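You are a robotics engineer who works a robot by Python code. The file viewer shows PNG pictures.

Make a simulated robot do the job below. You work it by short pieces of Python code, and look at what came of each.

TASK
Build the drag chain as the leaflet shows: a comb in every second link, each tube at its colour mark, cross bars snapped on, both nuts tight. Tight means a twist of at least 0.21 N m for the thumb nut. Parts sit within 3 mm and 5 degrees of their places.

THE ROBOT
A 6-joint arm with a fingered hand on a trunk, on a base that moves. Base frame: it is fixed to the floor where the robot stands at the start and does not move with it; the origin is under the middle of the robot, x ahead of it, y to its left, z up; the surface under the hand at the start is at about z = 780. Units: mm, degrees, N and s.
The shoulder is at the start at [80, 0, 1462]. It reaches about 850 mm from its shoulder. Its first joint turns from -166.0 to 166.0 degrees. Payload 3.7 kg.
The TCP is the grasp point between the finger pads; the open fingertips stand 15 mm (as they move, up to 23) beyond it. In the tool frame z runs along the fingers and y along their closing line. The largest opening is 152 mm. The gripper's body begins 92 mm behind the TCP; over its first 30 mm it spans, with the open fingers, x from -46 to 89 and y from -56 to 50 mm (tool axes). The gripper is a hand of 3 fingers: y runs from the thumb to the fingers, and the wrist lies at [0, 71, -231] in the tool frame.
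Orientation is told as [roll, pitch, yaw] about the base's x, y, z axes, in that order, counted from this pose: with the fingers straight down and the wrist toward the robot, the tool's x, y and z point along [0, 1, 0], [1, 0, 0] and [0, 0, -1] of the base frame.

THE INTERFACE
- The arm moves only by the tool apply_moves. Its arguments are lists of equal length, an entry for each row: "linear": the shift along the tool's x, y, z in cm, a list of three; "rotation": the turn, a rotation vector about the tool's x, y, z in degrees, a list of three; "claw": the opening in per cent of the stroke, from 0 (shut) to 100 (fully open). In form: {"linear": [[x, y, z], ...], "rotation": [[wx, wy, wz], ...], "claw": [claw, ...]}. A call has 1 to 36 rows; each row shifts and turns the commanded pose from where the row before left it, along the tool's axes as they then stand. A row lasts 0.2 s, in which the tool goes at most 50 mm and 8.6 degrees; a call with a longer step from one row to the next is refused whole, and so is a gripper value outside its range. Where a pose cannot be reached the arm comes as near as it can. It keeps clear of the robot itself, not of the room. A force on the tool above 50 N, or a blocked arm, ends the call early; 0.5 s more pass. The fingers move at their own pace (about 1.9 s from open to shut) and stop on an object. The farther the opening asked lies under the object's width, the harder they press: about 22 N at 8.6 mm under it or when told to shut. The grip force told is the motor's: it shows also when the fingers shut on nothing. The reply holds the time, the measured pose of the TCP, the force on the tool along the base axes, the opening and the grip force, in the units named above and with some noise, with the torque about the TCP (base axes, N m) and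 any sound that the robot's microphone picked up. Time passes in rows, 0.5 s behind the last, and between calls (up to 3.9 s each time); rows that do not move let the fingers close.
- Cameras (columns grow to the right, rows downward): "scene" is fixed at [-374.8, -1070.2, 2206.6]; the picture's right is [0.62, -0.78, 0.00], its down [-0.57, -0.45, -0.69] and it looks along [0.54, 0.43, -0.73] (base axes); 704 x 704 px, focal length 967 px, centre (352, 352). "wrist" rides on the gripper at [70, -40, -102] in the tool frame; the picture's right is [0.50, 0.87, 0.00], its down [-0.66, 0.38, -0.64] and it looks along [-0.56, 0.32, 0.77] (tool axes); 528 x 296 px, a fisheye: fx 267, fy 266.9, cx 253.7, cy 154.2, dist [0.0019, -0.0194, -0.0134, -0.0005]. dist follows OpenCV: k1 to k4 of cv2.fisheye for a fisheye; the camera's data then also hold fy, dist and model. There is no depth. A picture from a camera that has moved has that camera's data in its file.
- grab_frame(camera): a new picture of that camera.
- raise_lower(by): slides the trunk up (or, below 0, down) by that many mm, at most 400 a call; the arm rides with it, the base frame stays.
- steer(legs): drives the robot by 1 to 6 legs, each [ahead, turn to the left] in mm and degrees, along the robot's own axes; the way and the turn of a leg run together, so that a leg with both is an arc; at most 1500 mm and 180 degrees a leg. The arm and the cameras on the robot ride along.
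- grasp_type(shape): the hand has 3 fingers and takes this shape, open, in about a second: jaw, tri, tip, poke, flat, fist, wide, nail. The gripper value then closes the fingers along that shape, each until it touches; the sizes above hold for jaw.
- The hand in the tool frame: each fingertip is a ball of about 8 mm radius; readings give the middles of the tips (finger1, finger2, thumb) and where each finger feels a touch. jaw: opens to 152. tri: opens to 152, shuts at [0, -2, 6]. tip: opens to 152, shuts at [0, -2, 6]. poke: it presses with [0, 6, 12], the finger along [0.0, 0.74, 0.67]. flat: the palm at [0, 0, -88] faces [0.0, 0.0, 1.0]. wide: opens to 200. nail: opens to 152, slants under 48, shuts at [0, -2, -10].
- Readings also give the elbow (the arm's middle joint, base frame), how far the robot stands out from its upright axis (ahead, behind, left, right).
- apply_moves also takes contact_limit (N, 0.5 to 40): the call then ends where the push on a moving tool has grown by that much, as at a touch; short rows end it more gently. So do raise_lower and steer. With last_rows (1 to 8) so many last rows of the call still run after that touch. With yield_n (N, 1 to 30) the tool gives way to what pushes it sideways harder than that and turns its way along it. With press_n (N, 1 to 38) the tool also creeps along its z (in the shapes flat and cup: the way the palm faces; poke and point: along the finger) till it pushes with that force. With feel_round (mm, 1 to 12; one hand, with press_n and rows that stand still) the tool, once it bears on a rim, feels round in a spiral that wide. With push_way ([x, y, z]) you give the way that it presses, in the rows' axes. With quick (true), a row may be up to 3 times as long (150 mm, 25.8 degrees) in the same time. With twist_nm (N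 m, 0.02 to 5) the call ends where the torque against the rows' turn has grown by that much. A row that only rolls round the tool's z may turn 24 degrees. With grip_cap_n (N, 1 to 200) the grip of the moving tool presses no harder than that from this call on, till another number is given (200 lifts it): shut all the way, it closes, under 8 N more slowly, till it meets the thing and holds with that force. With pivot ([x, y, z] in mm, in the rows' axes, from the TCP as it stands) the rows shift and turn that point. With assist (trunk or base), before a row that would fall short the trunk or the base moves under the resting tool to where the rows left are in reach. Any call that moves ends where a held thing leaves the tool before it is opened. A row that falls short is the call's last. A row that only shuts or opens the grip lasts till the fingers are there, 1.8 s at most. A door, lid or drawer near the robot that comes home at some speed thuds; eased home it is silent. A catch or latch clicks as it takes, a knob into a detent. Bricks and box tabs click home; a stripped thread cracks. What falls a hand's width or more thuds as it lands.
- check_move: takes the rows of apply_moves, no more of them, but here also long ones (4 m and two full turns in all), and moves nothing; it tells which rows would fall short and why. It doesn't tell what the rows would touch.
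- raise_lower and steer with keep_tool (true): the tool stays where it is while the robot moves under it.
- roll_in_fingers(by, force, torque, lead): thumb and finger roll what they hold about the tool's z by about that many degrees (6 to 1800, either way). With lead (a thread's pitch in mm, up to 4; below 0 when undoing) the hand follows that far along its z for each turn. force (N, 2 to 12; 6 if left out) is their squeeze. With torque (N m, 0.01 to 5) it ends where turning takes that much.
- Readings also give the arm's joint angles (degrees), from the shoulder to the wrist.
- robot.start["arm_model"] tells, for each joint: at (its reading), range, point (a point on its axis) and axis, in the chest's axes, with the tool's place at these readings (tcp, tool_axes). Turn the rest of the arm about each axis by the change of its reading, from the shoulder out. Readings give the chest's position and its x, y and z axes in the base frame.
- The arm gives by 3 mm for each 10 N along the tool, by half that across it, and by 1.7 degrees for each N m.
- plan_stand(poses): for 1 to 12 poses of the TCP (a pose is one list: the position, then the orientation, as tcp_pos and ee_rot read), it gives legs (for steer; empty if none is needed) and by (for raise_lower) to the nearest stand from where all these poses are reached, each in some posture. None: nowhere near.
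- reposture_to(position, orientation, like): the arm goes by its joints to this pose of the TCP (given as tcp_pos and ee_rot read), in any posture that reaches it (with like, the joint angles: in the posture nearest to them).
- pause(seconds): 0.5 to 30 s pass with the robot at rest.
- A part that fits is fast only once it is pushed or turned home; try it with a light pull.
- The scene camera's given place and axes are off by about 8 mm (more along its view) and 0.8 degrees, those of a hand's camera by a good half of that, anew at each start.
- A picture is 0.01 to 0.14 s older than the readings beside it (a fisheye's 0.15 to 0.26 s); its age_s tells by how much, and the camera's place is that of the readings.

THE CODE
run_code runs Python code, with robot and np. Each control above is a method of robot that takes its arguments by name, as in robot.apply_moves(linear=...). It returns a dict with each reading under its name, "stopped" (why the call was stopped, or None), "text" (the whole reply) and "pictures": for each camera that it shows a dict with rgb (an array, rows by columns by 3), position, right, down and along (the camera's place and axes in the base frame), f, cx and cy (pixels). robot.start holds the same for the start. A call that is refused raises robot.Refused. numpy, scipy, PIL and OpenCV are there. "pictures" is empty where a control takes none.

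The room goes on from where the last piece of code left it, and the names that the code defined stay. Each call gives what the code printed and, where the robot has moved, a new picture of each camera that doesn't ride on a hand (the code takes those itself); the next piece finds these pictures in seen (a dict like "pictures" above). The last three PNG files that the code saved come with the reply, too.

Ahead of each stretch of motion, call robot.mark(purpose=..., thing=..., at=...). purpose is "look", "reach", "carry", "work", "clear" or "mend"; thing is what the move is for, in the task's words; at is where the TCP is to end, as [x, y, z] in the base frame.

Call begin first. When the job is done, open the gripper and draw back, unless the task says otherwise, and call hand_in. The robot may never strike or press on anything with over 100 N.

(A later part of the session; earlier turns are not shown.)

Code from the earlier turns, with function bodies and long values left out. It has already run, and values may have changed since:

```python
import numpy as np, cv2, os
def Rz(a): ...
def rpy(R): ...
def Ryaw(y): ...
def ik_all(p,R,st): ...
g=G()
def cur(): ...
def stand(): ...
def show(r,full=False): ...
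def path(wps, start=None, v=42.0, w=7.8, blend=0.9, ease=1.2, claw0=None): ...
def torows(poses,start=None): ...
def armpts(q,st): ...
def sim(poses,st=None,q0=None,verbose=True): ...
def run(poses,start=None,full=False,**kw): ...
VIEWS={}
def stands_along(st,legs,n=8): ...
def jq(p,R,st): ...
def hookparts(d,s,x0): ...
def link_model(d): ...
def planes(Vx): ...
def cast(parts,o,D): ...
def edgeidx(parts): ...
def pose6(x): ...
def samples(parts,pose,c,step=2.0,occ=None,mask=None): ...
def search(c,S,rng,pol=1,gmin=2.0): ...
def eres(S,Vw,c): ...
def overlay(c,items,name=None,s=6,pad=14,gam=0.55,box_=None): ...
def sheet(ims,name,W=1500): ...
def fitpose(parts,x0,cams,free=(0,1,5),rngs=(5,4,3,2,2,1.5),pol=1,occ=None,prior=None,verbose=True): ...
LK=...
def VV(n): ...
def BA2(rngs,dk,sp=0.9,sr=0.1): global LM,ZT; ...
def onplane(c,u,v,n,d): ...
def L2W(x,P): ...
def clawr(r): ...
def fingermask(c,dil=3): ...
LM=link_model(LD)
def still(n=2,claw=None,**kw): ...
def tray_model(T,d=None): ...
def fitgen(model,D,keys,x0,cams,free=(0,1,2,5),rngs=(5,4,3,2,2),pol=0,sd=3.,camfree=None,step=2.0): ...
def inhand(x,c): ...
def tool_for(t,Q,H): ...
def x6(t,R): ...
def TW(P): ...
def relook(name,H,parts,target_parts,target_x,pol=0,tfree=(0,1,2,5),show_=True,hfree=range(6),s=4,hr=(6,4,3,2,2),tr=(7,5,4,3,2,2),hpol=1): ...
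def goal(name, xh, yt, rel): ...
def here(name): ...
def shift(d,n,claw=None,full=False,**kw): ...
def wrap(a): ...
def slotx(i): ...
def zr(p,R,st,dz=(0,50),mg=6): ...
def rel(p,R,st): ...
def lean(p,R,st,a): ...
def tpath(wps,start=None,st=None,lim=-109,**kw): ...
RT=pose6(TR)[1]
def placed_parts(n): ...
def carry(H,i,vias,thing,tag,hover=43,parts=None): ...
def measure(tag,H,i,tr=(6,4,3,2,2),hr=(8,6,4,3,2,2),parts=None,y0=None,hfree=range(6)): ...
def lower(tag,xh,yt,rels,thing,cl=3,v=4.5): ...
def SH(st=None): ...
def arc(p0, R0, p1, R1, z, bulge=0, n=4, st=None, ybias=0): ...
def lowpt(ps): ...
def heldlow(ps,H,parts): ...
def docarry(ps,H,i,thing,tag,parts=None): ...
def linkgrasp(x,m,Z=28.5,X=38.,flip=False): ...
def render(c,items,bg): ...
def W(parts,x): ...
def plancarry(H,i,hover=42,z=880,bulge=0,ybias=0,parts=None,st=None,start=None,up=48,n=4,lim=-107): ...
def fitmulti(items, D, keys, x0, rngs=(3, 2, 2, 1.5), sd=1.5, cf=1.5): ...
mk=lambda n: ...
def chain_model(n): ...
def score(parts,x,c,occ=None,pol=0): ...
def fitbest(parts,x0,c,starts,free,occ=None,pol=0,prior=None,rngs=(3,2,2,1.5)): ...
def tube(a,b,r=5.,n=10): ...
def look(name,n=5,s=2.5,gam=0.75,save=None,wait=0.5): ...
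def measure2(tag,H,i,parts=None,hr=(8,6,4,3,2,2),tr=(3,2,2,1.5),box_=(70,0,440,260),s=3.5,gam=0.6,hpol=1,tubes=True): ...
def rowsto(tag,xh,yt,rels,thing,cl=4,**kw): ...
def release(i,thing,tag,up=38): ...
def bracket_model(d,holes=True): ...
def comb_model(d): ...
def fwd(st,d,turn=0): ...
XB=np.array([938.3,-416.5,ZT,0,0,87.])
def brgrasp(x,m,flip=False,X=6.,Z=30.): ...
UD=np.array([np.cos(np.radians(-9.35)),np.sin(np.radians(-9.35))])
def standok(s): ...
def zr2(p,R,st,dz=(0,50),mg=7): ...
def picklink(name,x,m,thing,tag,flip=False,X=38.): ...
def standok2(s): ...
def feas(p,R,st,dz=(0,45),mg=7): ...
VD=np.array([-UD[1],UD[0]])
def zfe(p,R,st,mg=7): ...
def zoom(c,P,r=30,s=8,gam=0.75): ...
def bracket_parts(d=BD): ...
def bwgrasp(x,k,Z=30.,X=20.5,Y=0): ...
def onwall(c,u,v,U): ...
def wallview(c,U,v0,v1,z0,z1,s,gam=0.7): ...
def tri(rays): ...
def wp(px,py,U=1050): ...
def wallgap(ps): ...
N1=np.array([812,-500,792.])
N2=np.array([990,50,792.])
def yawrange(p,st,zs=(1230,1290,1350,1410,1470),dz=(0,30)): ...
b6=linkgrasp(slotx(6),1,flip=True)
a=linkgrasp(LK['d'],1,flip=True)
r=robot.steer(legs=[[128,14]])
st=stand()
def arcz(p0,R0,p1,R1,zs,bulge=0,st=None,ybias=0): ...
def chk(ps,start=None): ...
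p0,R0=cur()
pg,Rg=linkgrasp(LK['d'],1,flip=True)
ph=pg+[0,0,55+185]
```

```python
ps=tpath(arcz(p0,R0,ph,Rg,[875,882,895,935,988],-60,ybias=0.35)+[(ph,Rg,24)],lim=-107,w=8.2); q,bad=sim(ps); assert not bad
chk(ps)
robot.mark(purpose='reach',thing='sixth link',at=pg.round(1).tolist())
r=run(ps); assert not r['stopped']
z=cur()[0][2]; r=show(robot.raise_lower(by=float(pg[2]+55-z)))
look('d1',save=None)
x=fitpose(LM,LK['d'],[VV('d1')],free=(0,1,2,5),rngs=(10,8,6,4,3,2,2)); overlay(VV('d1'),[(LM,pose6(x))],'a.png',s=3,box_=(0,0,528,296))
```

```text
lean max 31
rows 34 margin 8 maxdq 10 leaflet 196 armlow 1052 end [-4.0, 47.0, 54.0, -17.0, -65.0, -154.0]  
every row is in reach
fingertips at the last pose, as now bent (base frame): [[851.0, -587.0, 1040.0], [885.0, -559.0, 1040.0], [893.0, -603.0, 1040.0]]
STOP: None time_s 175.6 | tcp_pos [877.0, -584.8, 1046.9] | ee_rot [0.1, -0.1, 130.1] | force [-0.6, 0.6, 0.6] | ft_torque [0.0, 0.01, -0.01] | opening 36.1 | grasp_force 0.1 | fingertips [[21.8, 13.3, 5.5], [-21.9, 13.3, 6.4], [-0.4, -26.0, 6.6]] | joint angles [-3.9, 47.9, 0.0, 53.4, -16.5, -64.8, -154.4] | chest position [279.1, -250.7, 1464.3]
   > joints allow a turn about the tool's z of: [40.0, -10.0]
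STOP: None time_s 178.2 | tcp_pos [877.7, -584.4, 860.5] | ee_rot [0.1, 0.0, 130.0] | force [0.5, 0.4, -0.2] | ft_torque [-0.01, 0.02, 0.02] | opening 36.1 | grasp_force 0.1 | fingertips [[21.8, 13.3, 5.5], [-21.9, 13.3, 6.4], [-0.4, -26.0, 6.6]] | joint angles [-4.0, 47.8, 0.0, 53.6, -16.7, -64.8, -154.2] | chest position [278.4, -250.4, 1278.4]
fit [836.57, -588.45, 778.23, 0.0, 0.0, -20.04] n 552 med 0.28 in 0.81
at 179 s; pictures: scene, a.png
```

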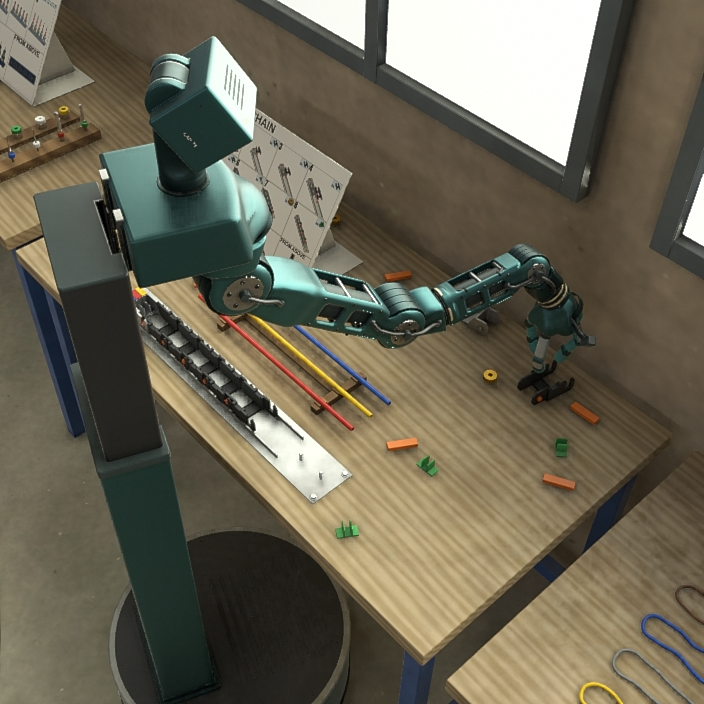

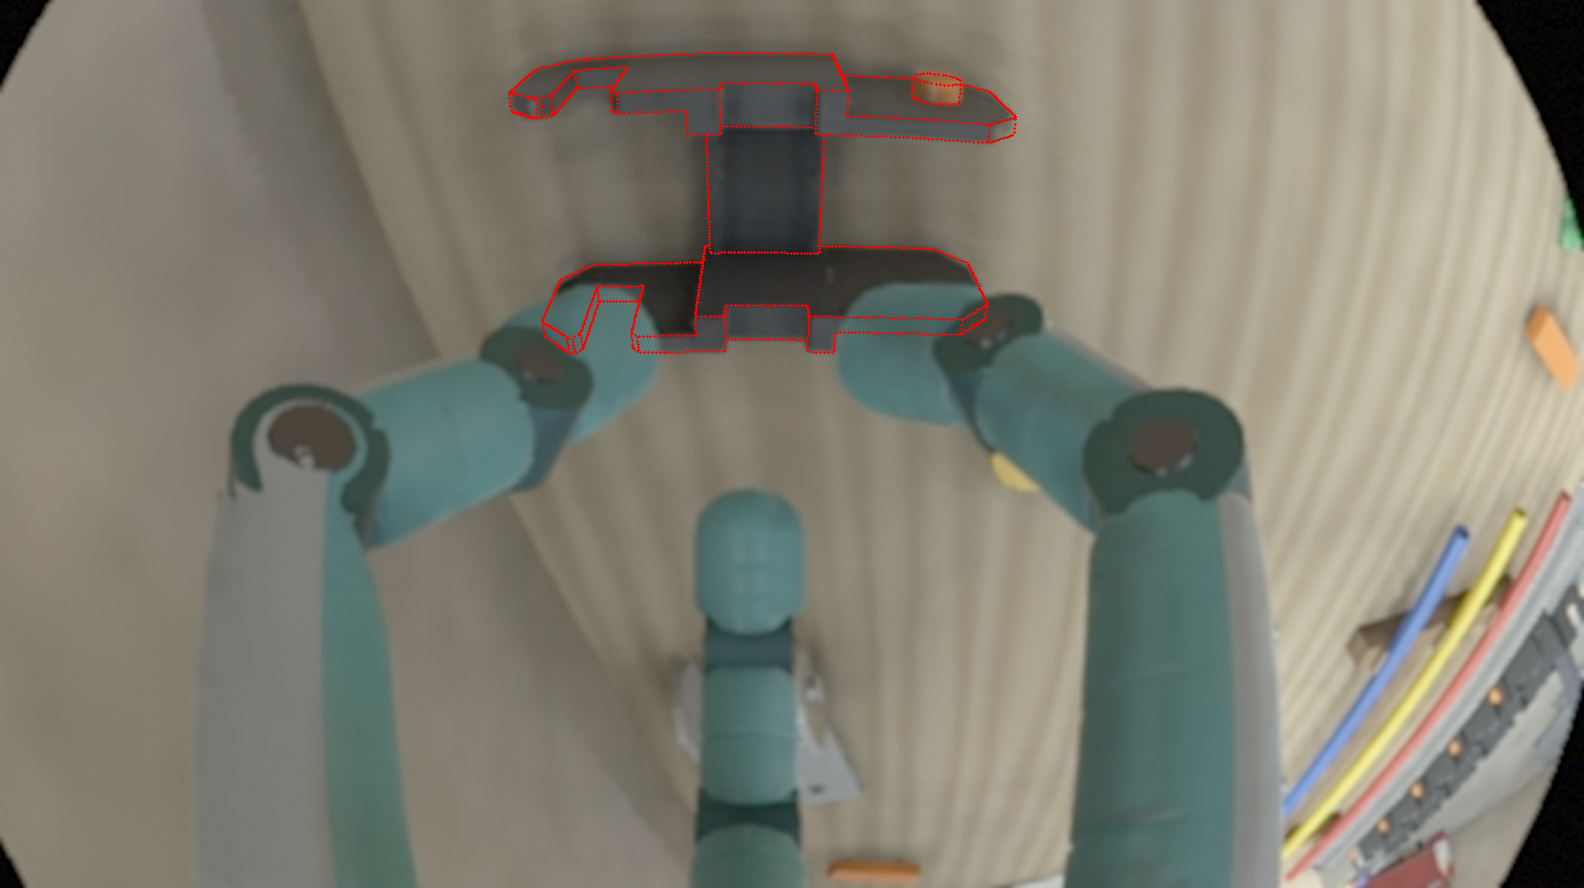

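```python
xd=x; VIEWS['S10']=dict(seen['scene']) if False else VIEWS.get('S10')
if VIEWS['S10'] is None: del VIEWS['S10']
Hl=picklink('d1',xd,1,'sixth link','d2',flip=True)
# plan the base's way to K
from scipy.optimize import minimize
b=VD*(-30); c0=standok2((b[0],b[1],-9.4,1460))[0]; KS=tuple(b+UD*(c0-36))+(-9.4,)
def planlegs(s0,goal,x0,mg=30):
    def ev(x):
        legs=x.reshape(-1,2); ss=stands_along(s0,legs,10); e=np.array(ss[-1][:3])-goal
        cl=np.array([standok2(s) for s in ss])
        return legs,e,cl
    def cost(x):
        legs,e,cl=ev(x); return np.sqrt(legs[:,0]**2+(3*legs[:,1])**2).sum()+2*(e[0]**2+e[1]**2+9*e[2]**2)+2*(np.minimum(cl-mg,0)**2).sum()
    s=minimize(cost,np.ravel(x0).astype(float),method='BFGS'); legs,e,cl=ev(s.x); print(np.round(legs).tolist(),'err',e.round(1),'clear',cl.min(0).round(),'cost %.0f'%s.fun); return np.round(legs,1).tolist()
print(KS)
LG=planlegs(stand(),np.array(KS),[[-110,25],[90,55],[170,-59]])
LG2=planlegs(stand(),np.array(KS),[[-110,80],[250,-59]])
```

```text
rows 5 margin 18 maxdq 4 leaflet 370 armlow 1007 end [-4.0, 49.0, 39.0, -19.0, -52.0, -149.0]  
STOP: None time_s 180.2 | tcp_pos [877.9, -581.2, 807.8] | ee_rot [0.1, 0.0, 130.0] | force [-0.7, 0.7, -0.4] | ft_torque [-0.03, -0.02, 0.02] | opening 36.1 | grasp_force 0.1 | fingertips [[21.8, 13.3, 5.5], [-21.9, 13.3, 6.4], [-0.4, -26.0, 6.6]] | joint angles [-4.3, 48.4, 0.0, 40.6, -19.2, -53.1, -149.4] | chest position [278.4, -250.5, 1278.5]
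   > joints allow a turn about the tool's z of: [20.0, -10.0]
STOP: None time_s 181.9 | tcp_pos [877.8, -581.0, 807.6] | ee_rot [0.1, 0.0, 130.0] | force [0.5, 0.6, -1.1] | ft_torque [-0.02, -0.02, 0.02] | opening 8.8 | grasp_force 21.5 | fingertips [[7.7, 3.8, 6.1], [-14.9, 9.2, 7.5], [-0.3, -10.5, 4.7]] | joint angles [-4.3, 48.3, 0.0, 40.6, -19.2, -53.1, -149.4] | chest position [278.5, -250.5, 1278.4]
   > mean force: [-0.04, 0.06, 0.17]
   > touch: [[1.1, 6.7, 6.5], [-9.7, 6.0, 6.3], [-6.6, -8.3, 4.0]]
   > joints allow a turn about the tool's z of: [20.0, -10.0]
fit [836.16, -581.31, 775.62, 4.5, 0.98, -21.57] n 410 med 0.46 in 0.68
in hand [31.9 27.  32.5]
(np.float64(380.8969647012385), np.float64(-93.1195649043868), -9.4)
[[-160.0, 39.0], [145.0, 44.0], [154.0, -63.0]] err [ 0.  -0.5  0.1] clear [ 30. 156.] cost 639
[[-254.0, 129.0], [446.0, -107.0]] err [ 0.9 -1.2  0.6] clear [30. 85.] cost 1023
at 182 s; pictures: scene, a.png
```

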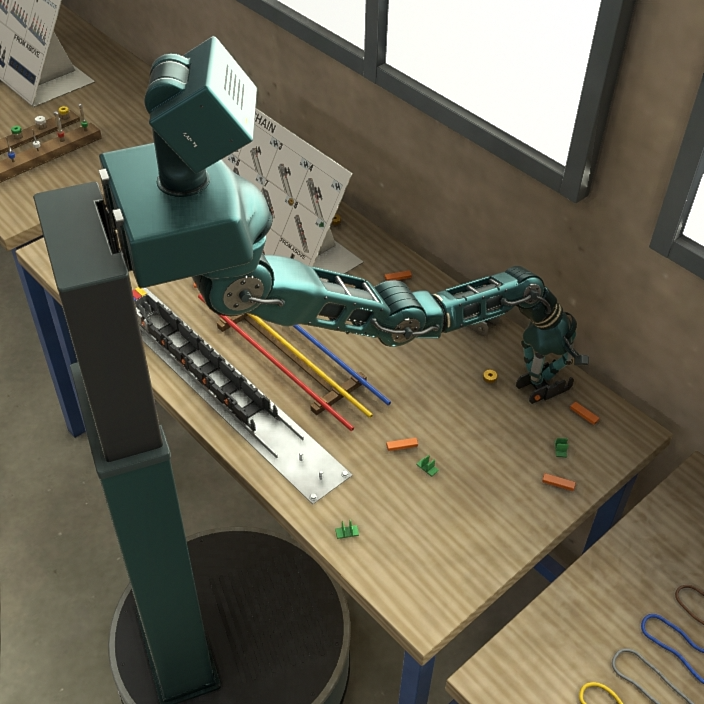

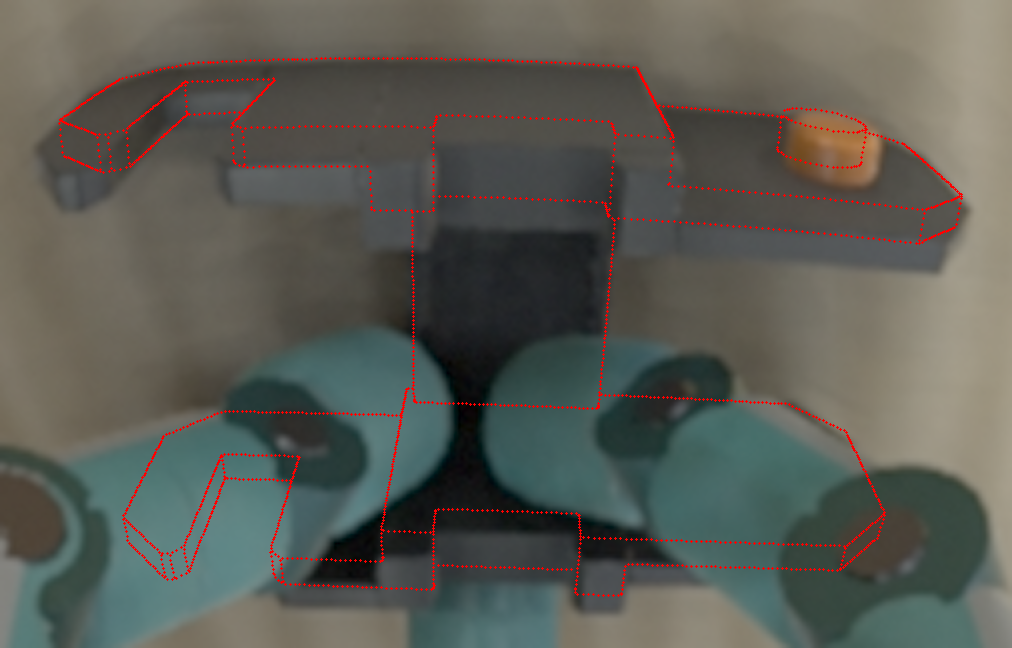

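```python
robot.mark(purpose='carry',thing='sixth link',at=linkgrasp(slotx(6),1,flip=True)[0].round(1).tolist())
r=show(robot.raise_lower(by=170.)); look('d3',wait=0)
c=VV('d3'); p,R=here('d3'); pg,Rg=linkgrasp(np.zeros(6),1,flip=True); H0=(Rg.T@(-pg),Rg.T)
x0=x6(p+R@H0[0],R@H0[1])
x=fitbest(LM,x0,c,[[0,0,0],[0,3,1,-3],[0,3,2,-6],[0,4,0,0],[0,2,-1,3],[0,5,3,-8]],range(6),pol=1,rngs=(8,6,4,3,2,2))
overlay(c,[(LM,pose6(x))],'a.png',s=4); Hl=inhand(x,VIEWS['d3']); print(Hl[0],H0[0],x)
```

```text
STOP: None time_s 184.6 | tcp_pos [877.8, -581.9, 978.7] | ee_rot [0.1, 0.0, 130.0] | force [0.3, -0.6, -0.2] | ft_torque [0.01, 0.0, 0.02] | opening 9.2 | grasp_force 21.7 | fingertips [[5.1, 2.8, 4.7], [-13.2, 9.2, 6.0], [0.1, -6.6, 2.6]] | joint angles [-4.2, 48.3, 0.0, 40.8, -19.1, -53.2, -149.5] | chest position [278.6, -250.9, 1447.4]
   > touch: [[0.8, 2.5, 5.8], [-10.1, 5.5, 6.2], [-1.7, -3.2, 4.5]]
  score 0.486 [1.03, 3.52, 1.9, -2.12, -1.72, -1.43]
  score 0.486 [1.02, 3.52, 1.9, -2.12, -1.72, -1.43]
  score 0.486 [1.02, 3.52, 1.9, -2.12, -1.72, -1.43]
  score 0.486 [1.02, 3.52, 1.9, -2.12, -1.72, -1.43]
[32.8 23.7 26.6] [36.4 22.9 28.5] [ 839.3 -585.4  951.1   -2.2   -1.8  -21.4]
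at 185 s; pictures: scene, a.png
```

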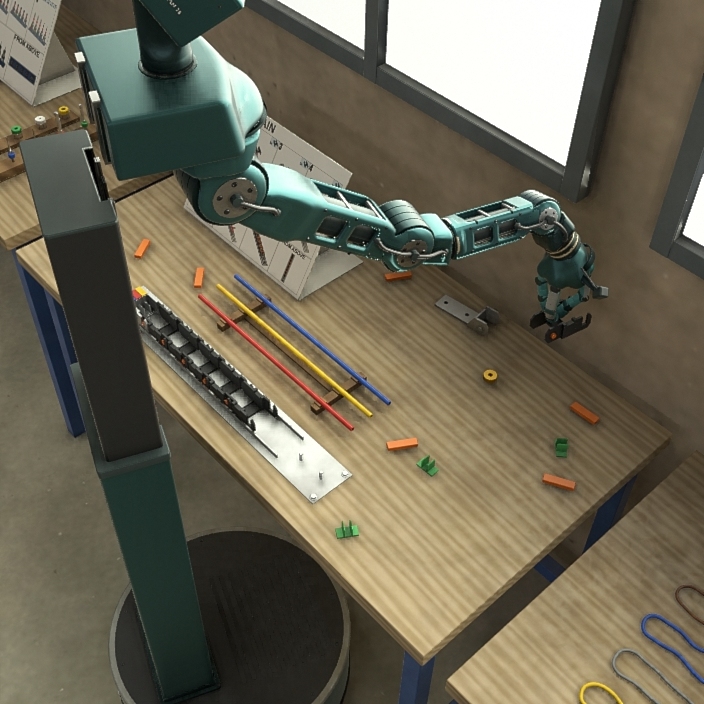

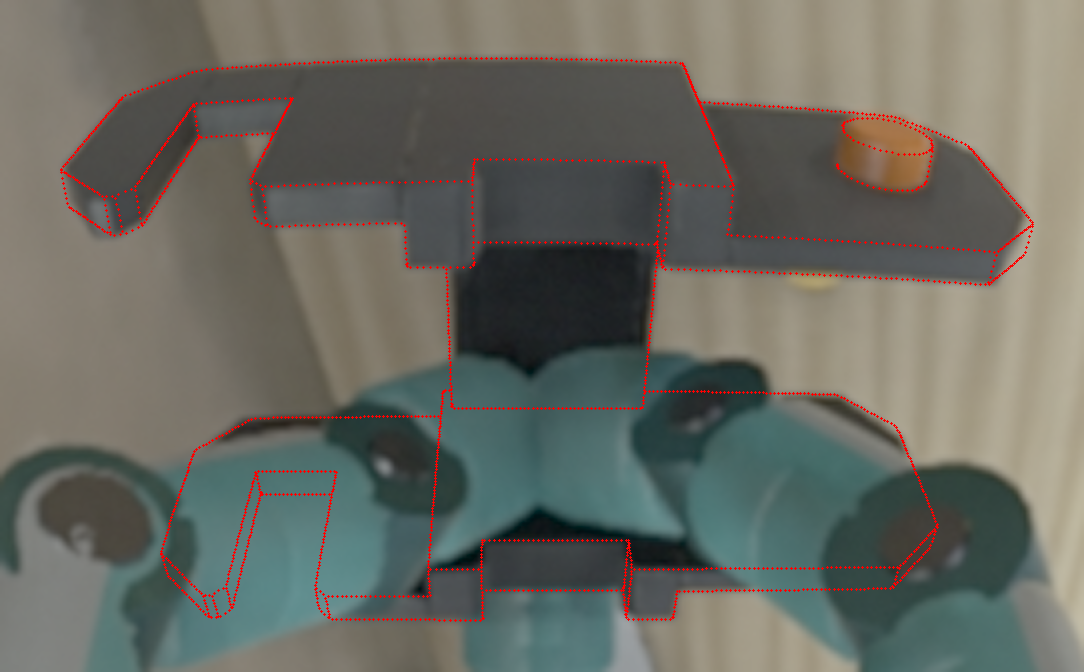

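```python
def xfer(p,R,sa,sb):
    # pose that stands to sb as (p,R) stands to sa
    M=Rz(sb[2]-sa[2]); return M@(p-[sa[0],sa[1],sa[3]])+[sb[0],sb[1],sb[3]],M@R
st=stand(); K=KS+(st[3],)
ph,Rh=tool_for(TW([350.5,0,42]),RT,Hl)
for dz in (-42,0,40,70): print(dz,jq(ph+[0,0,dz],Rh,K))
pk,Rk=xfer(ph+[0,0,45],Rh,K,st); print(pk,rpy(Rk))
p0,R0=cur()
ps=tpath(arcz(p0,R0,pk,Rk,[965,945,925,905],0)+[(pk,Rk)],lim=-107); q,bad=sim(ps); print(heldlow(ps,Hl,LM)); chk(ps)
A,ra=armpts(q,st); print('elbow in robot frame',(A[2]-[st[0],st[1],0])@Rz(st[2]))
# whole low pose too
pk2,Rk2=xfer(ph-[0,0,45],Rh,K,st); chk(path([(pk,Rk),(pk2,Rk2)]))
ss=stands_along(st,LG,6); print([xfer(pk,Rk,st,s)[0].round().tolist() for s in ss[::2]])
```

```text
-42 ([63, -29, 107, -35, -59, -110], 36)
0 ([63, -31, 117, -33, -66, -116], 29)
40 ([63, -32, 126, -31, -73, -120], 20)
70 ([63, -32, 133, -30, -78, -124], 14)
[ 292.  -437.3  895.6] [-1.  -2.5 31.3]
rows 19 margin 20 maxdq 11 leaflet 425 armlow 1036 end [63.0, -32.0, 127.0, -31.0, -74.0, -121.0]  
[950, 947, 944, 941, 937, 933, 928, 923, 918, 913, 907, 901, 895, 889, 882, 877, 874, 871, 870]
every row is in reach
fingertips at the last pose, as now bent (base frame): [[293.0, -430.0, 888.0], [307.0, -443.0, 887.0], [287.0, -439.0, 889.0]]
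elbow in robot frame [  11.   135.8 1139.9]
would fall short: row 12, 13, 14, 15, 16, 17, 18 (row 12: the arm would meet the robot's body; short by 8.0 mm and 1.0 degrees; another posture of the arm reaches the last pose; with assist the robot looks for a place from which the rows are in reach)
fingertips at the last pose, as now bent (base frame): [[293.0, -429.0, 798.0], [307.0, -443.0, 797.0], [287.0, -439.0, 799.0]]
[[289.0, -423.0, 896.0], [279.0, -394.0, 896.0], [263.0, -369.0, 896.0], [293.0, -335.0, 896.0], [362.0, -275.0, 896.0], [414.0, -199.0, 896.0], [445.0, -171.0, 896.0], [461.0, -206.0, 896.0], [464.0, -244.0, 896.0]]
at 185 s; pictures: scene
```

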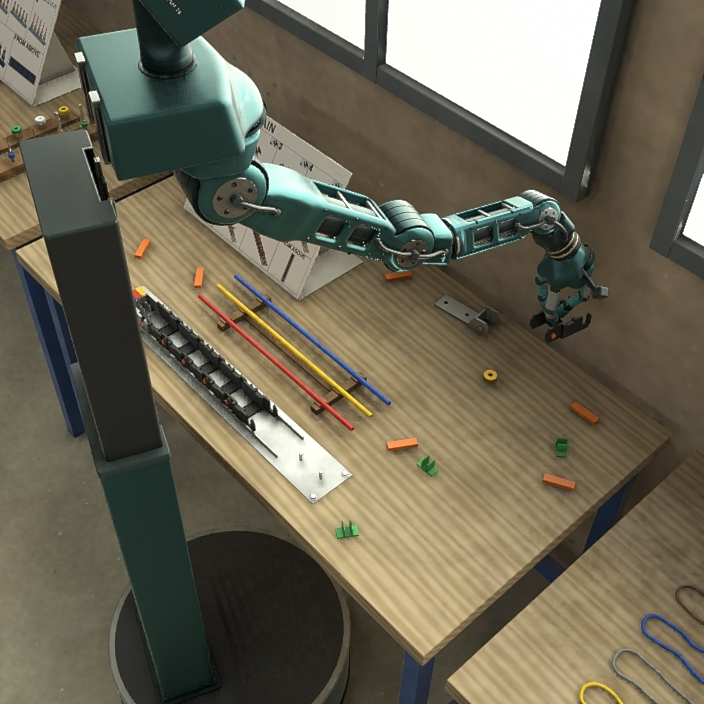

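```python
def chkat(poses,K,n=4):
    # check poses meant for stand K by moving them to the present stand
    st=stand(); P=[xfer(p,R,K,st) for p,R in poses]; p0,R0=cur()
    vias=arcz(p0,R0,P[0][0],P[0][1],list(np.linspace(p0[2],P[0][0][2],n+2)[1:-1]))
    ps=[(p,R,g.claw) for p,R in vias+P]; out=robot.check_move(**torows(ps)); print(out['text'].split('\n')[0][:300])
for v in (-30,-10,10):
    b=VD*v; c0=standok2((b[0],b[1],-9.4,1460))[0]; K=tuple(b+UD*(c0-36))+(-9.4,st[3])
    q=ik_all(ph,Rh,K)[1]; print(np.round(K),'elbow',((armpts(q,K)[0][2]-[K[0],K[1],0])@Rz(K[2])).round())
    chkat([(ph+[0,0,d],Rh) for d in (45,20,0,-20,-45)],K)
    a=bwgrasp(XB,1); b2=bwgrasp(slotx(7),1); print('    br',rel(*a,K),zfe(*a,K),rel(*b2,K),zfe(*b2,K))
```

```text
[ 381.  -93.   -9. 1447.] elbow [  13.  131. 1137.]
every row is in reach
    br -115 (1230, 1320) 97 (1350, 1470)
[ 384.  -73.   -9. 1447.] elbow [  29.  120. 1130.]
every row is in reach
    br -113 (1230, 1290) 99 (1350, 1470)
[ 387.  -54.   -9. 1447.] elbow [  42.  106. 1123.]
every row is in reach
    br -111 (1230, 1290) 101 (1320, 1470)
at 185 s; pictures: scene
```

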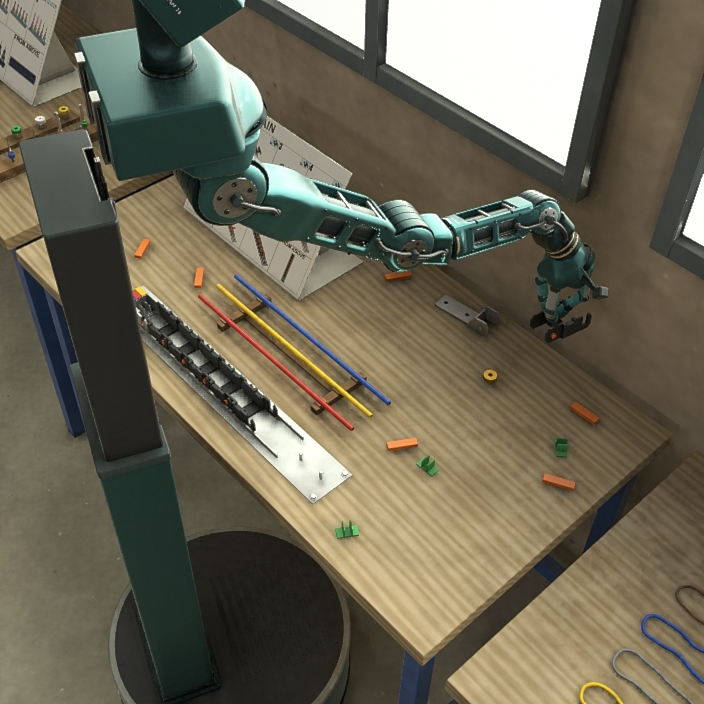

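```python
b=VD*(-18); c0=standok2((b[0],b[1],-9.4,1460))[0]; KS=tuple(b+UD*(c0-36))+(-9.4,); st=stand(); K=KS+(st[3],)
LG=planlegs(st,np.array(KS),LG,mg=32)
pk,Rk=xfer(ph+[0,0,30],Rh,K,st); p0,R0=cur()
ps=tpath(arcz(p0,R0,pk,Rk,[962,940,918,897],0)+[(pk,Rk)],lim=-107); q,bad=sim(ps); assert not bad; chk(ps)
robot.mark(purpose='carry',thing='sixth link',at=(ph-[0,0,42]).round(1).tolist())
r=run(ps); assert not r['stopped']
r=show(robot.steer(legs=LG)); print(stand(),standok2(stand()),KS)
look('p6a'); xh,yt=measure2('p6a',Hl,6)
```

```text
[[-166.0, 40.0], [149.0, 46.0], [164.0, -65.0]] err [ 0.  -0.5  0.1] clear [ 32. 156.] cost 665
rows 19 margin 21 maxdq 10 leaflet 425 armlow 1037 end [66.0, -30.0, 123.0, -30.0, -71.0, -122.0]  
every row is in reach
fingertips at the last pose, as now bent (base frame): [[286.0, -440.0, 873.0], [301.0, -453.0, 873.0], [280.0, -449.0, 875.0]]
STOP: None time_s 188.8 | tcp_pos [285.2, -445.7, 876.8] | ee_rot [-0.9, -3.0, 31.2] | force [1.0, -0.1, -0.7] | ft_torque [0.03, 0.01, 0.0] | opening 9.2 | grasp_force 21.5 | fingertips [[5.1, 2.8, 4.7], [-13.2, 9.2, 6.0], [0.1, -6.6, 2.6]] | joint angles [66.2, -30.1, 0.0, 122.4, -30.0, -69.7, -122.5] | chest position [278.3, -250.9, 1447.3]
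   > touch: [[2.3, 2.2, 4.6], [-10.3, 5.6, 6.1], -]
   > joints allow a turn about the tool's z of: [60.0, -30.0]
STOP: None time_s 195.8 | tcp_pos [464.1, -258.5, 875.6] | ee_rot [-0.8, -2.9, 53.2] | force [0.5, 0.3, -0.8] | ft_torque [-0.02, 0.03, 0.0] | opening 9.2 | grasp_force 22.1 | fingertips [[5.1, 2.8, 4.7], [-13.2, 9.2, 6.0], [0.1, -6.6, 2.6]] | joint angles [66.4, -29.9, 0.0, 122.2, -30.0, -69.9, -122.5] | chest position [383.9, -79.3, 1448.6]
   > touch: [-, [-9.9, 6.0, 6.0], -]
(383.9, -79.3, np.float64(-7.90322165252424), 1448.6) (np.float64(32.39044102703872), np.float64(322.6945740535074)) (np.float64(382.8465441436532), np.float64(-81.2789931277489), -9.4)
fit [451.96, -218.83, 849.94, -0.04, 0.67, -98.16] n 669 med 0.41 in 0.69
  score 0.422 [-0.19, 1.1, -0.89, 0.0, 0.0, -0.01]
  score 0.422 [-0.12, 1.11, -0.91, 0.0, 0.0, -0.01]
  score 0.422 [-0.13, 1.11, -0.91, 0.0, 0.0, -0.01]
  score 0.422 [-0.22, 1.09, -0.89, 0.0, 0.0, -0.01]
HELD vs slot [-3.93, 0.68, 68.13, -0.04, 0.67, 1.15]
at 196 s; pictures: scene, a.png
```

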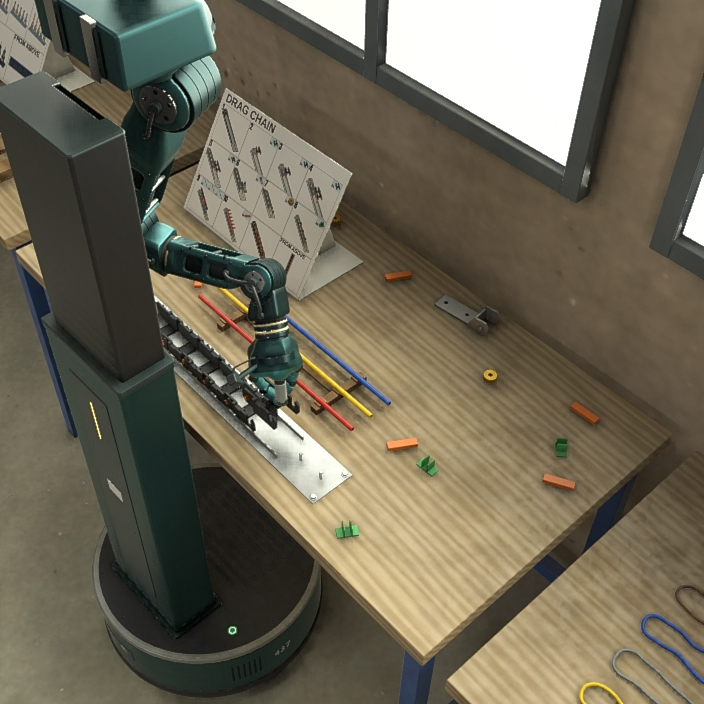

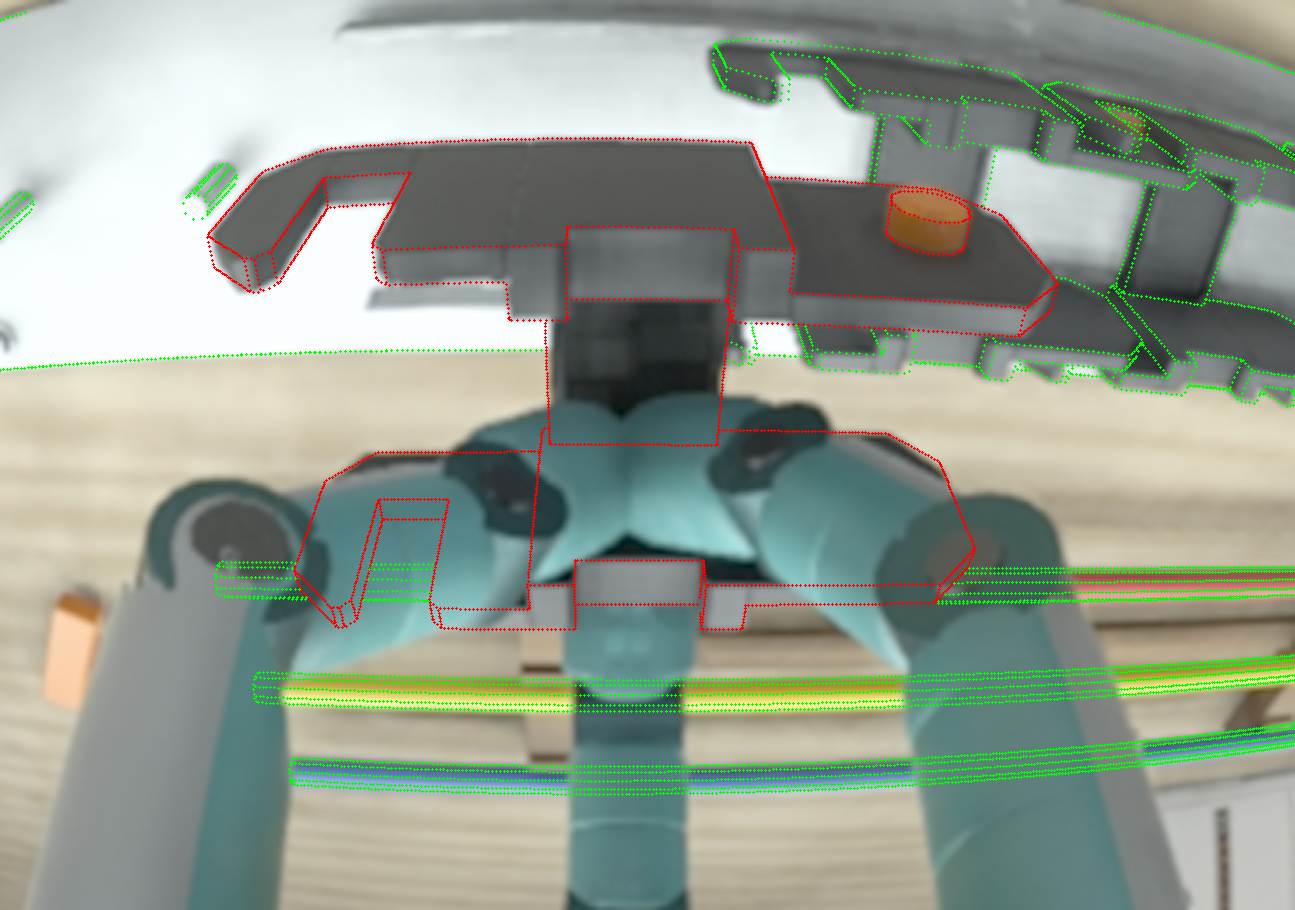

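```python
s0=here('p6a'); ps=path([goal('p6a',xh,yt,[0,0,46]),goal('p6a',xh,yt,[0,0,40.5])],start=s0,v=12,w=1,blend=0.5); q,bad=sim(ps); assert not bad
run(ps,start=s0); Hl=inhand(xh,VIEWS['p6a']); look('p6b'); xh,yt=measure2('p6b',Hl,6)
```

```text
rows 4 margin 26 maxdq 2 leaflet 334 armlow 1054 end [67.0, -29.0, 115.0, -32.0, -65.0, -118.0]  
STOP: None time_s 197.5 | tcp_pos [461.6, -262.2, 847.5] | ee_rot [-1.2, -2.3, 52.3] | force [0.4, 0.9, -0.8] | ft_torque [0.0, -0.01, -0.01] | opening 9.2 | grasp_force 21.7 | fingertips [[5.1, 2.8, 4.7], [-13.2, 9.2, 6.0], [0.1, -6.6, 2.6]] | joint angles [67.0, -28.9, 0.0, 115.5, -31.8, -64.7, -118.6] | chest position [381.9, -79.1, 1450.0]
   > touch: [-, [-9.2, 5.7, 6.4], -]
   > joints allow a turn about the tool's z of: [70.0, -30.0]
fit [451.26, -224.57, 824.09, 0.03, -0.23, -99.31] n 671 med 0.36 in 0.72
  score 0.417 [1.79, 1.39, 1.68, 0.0, 0.0, -0.11]
  score 0.413 [2.16, 1.39, 1.62, 0.0, 0.0, -0.1]
  score 0.287 [1.25, 0.02, 1.7, 0.0, 0.0, 0.42]
  score 0.287 [1.31, 0.05, 1.72, 0.0, 0.0, 0.41]
HELD vs slot [-0.13, 0.63, 39.72, 0.03, -0.23, 0.1]
at 198 s; pictures: scene, a.png
```

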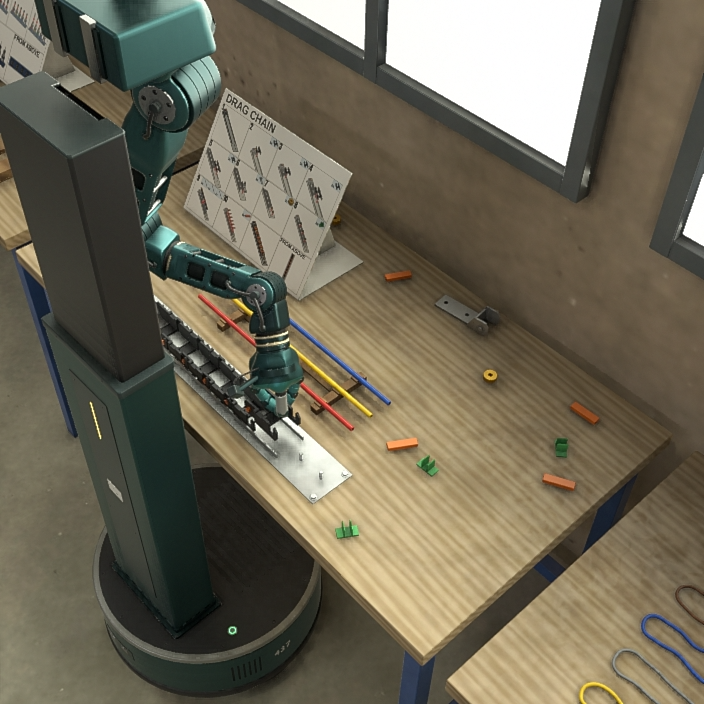

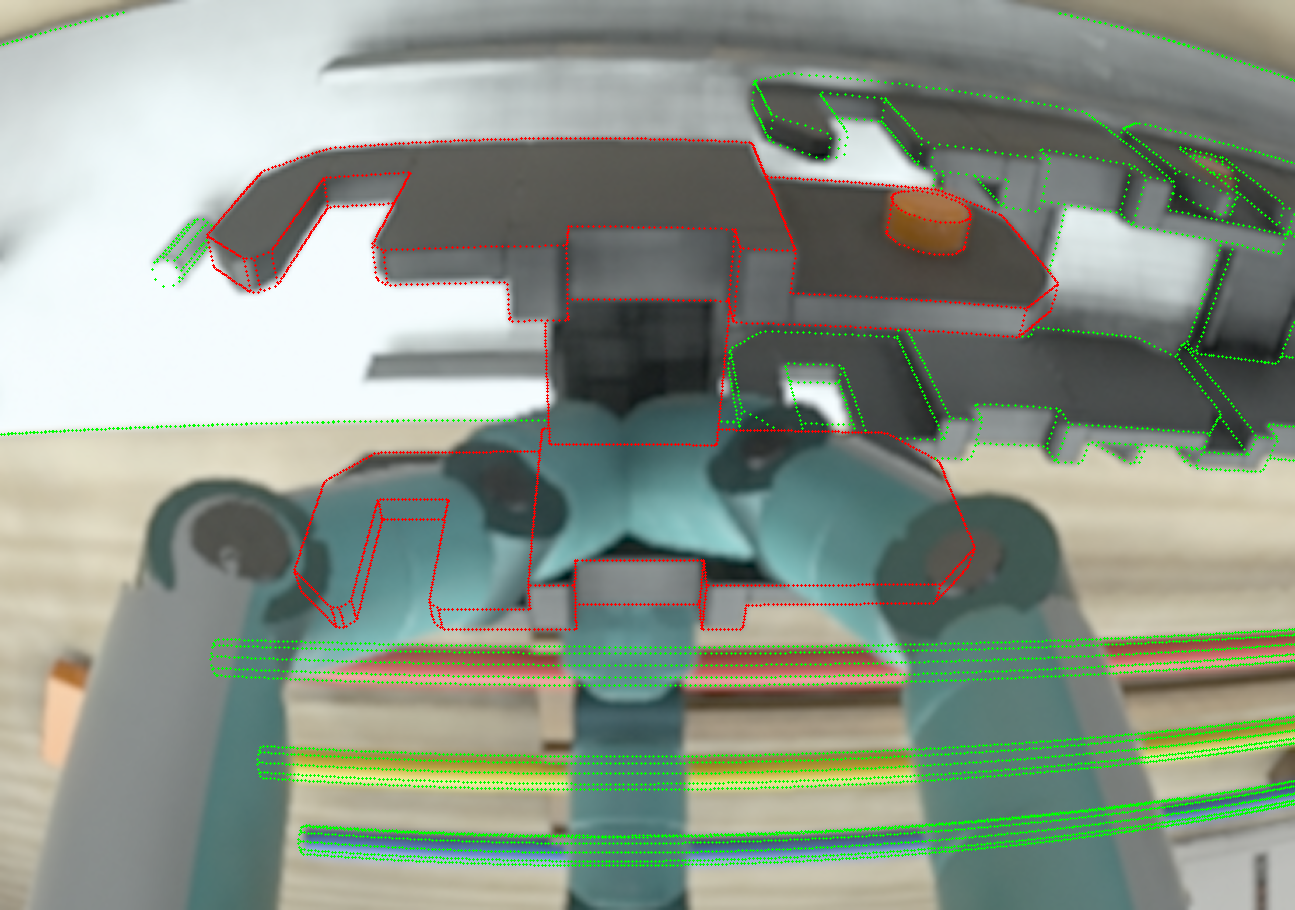

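```python
c=VV('p6b'); t,Q=pose6(xh); held=[v@Q.T+t for v in LM]; ty,Qy=pose6(yt)
x5=fitpose(LM,x6(ty+Qy@[-70,0,0],Qy),[c],free=(0,1,5),rngs=(3,2,2,1.5),pol=0,occ=held); t5,Q5=pose6(x5)
e=Qy.T@(t5+Q5@[70,0,0]-ty); print('slot by link 5',e,x5[5]-yt[5])
oy=float(np.clip(e[1],-0.6,0.8)); ox=float(np.clip(e[0],-0.8,0.8))
rels=[[ox,oy+dy,z] for dy,z in [(0,37.5),(0,36.2),(0.5,35),(0.3,34),(-0.4,32.6),(0,30),(0,26),(0,22),(0,18),(0,14.5)]]
r=rowsto('p6b',xh,yt,rels,'sixth link',cl=4)
Hl=inhand(xh,VIEWS['p6b']); look('p6c'); xh,yt=measure2('p6c',Hl,6)
```

```text
fit [462.41, -156.41, 784.38, 0.0, 0.0, -99.4] n 670 med 0.37 in 0.75
slot by link 5 [0.8 0.5 0. ] 0.009488252763958371
STOP: None time_s 200.5 | tcp_pos [461.1, -264.0, 823.7] | ee_rot [-1.3, -2.4, 51.9] | force [0.2, 0.3, -1.1] | ft_torque [0.0, 0.02, -0.02] | opening 9.2 | grasp_force 21.7 | fingertips [[5.1, 2.8, 4.7], [-13.2, 9.2, 6.0], [0.1, -6.6, 2.6]] | joint angles [67.2, -27.6, 0.0, 109.4, -33.2, -60.7, -115.3] | chest position [382.3, -79.8, 1449.1]
   > touch: [-, [-10.5, 6.0, 6.3], -]
   > joints allow a turn about the tool's z of: [80.0, -30.0]
fit [451.51, -224.09, 797.38, 0.01, -0.14, -99.75] n 648 med 0.39 in 0.70
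  score 0.408 [0.66, 1.06, 0.35, 0.0, 0.0, -0.09]
  score 0.407 [0.36, 1.08, 0.31, 0.0, 0.0, -0.09]
  score 0.407 [0.52, 1.07, 0.34, 0.0, 0.0, -0.09]
  score 0.406 [-0.04, 1.11, 0.26, 0.0, 0.0, -0.09]
HELD vs slot [0.49, 1.13, 14.33, 0.01, -0.14, -0.37]
at 201 s; pictures: scene, a.png
```

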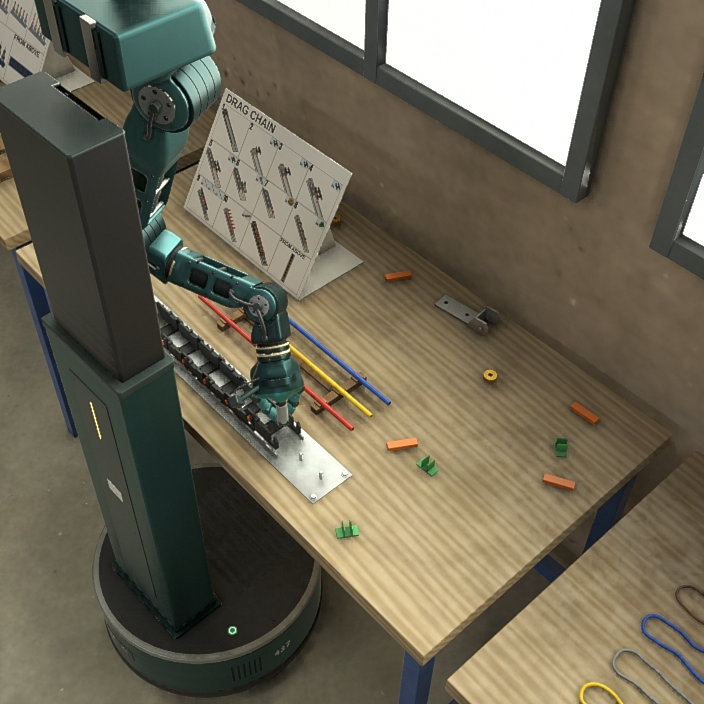

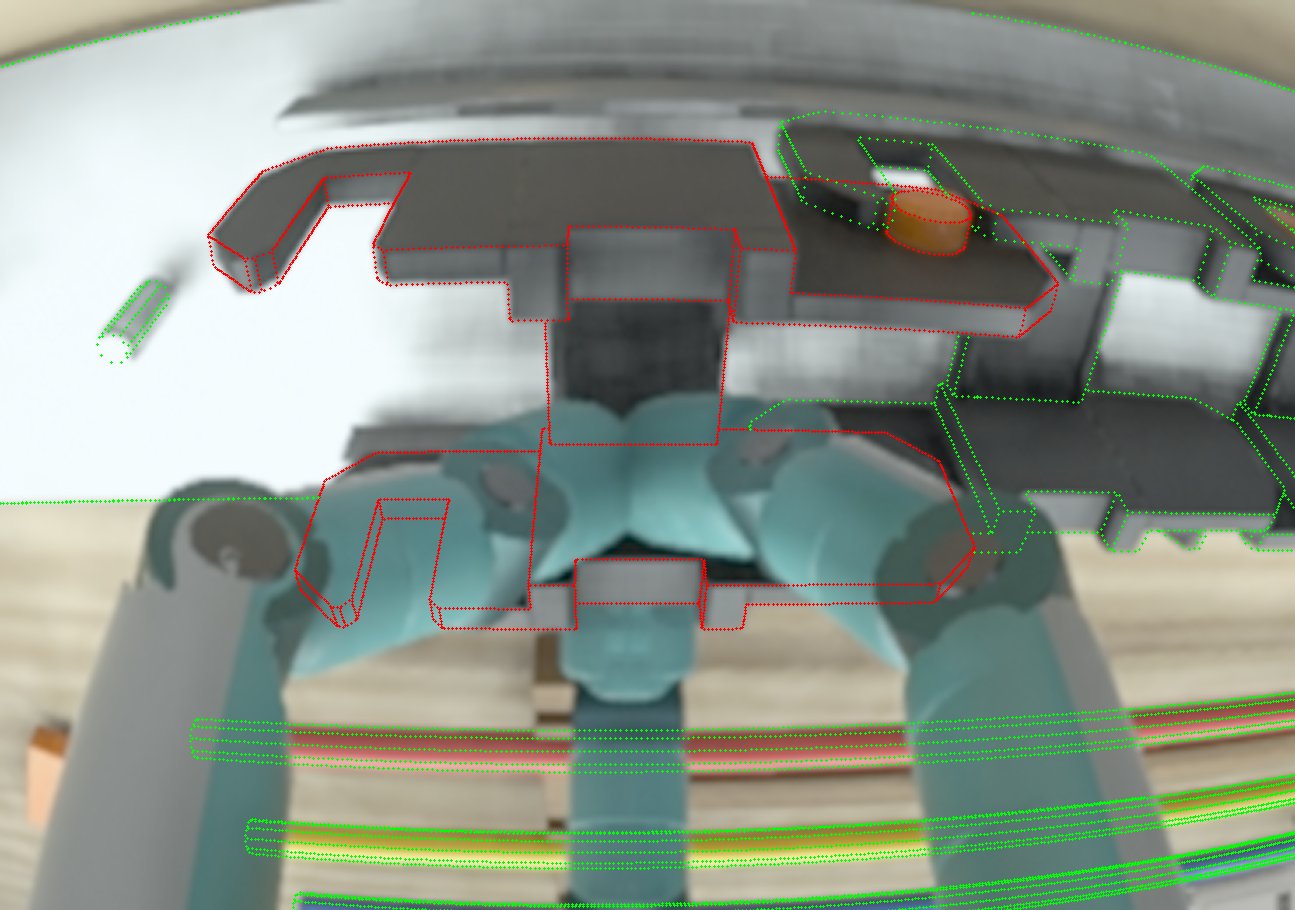

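```python
rels=[[0.4,0.6,12],[0.4,0.6,10],[0.4,0.2,8.5],[0.4,0.2,6],[0.4,0.1,3],[0.4,0.1,0],[0.4,0.1,-3]]
r=rowsto('p6c',xh,yt,rels,'sixth link',cl=6)
Hl=inhand(xh,VIEWS['p6c']); look('p6d'); xh,yt=measure2('p6d',Hl,6)
```

```text
STOP: None time_s 202.7 | tcp_pos [460.2, -262.0, 807.8] | ee_rot [-1.3, -2.3, 52.3] | force [1.1, 1.1, 5.3] | ft_torque [0.02, -0.1, 0.04] | opening 9.2 | grasp_force 22.2 | fingertips [[5.1, 2.8, 4.7], [-13.2, 9.2, 6.0], [0.1, -6.6, 2.6]] | joint angles [67.7, -27.1, 0.0, 105.6, -34.0, -57.3, -114.2] | chest position [381.9, -79.6, 1449.3]
   > touch: [-, [-11.0, 4.6, 7.1], -]
   > joints allow a turn about the tool's z of: [90.0, -20.0]
fit [450.78, -224.37, 781.45, 0.18, -0.17, -99.37] n 616 med 0.55 in 0.59
  score 0.413 [1.26, 1.65, -0.31, 0.0, 0.0, -0.03]
  score 0.412 [1.2, 1.65, -0.32, 0.0, 0.0, -0.03]
  score 0.411 [0.98, 1.65, -0.31, 0.0, 0.0, -0.04]
  score 0.365 [-1.33, 0.78, 0.08, 0.0, 0.0, -0.36]
HELD vs slot [0.28, -0.13, -0.95, 0.18, -0.17, -0.04]
at 203 s; pictures: scene, a.png
```

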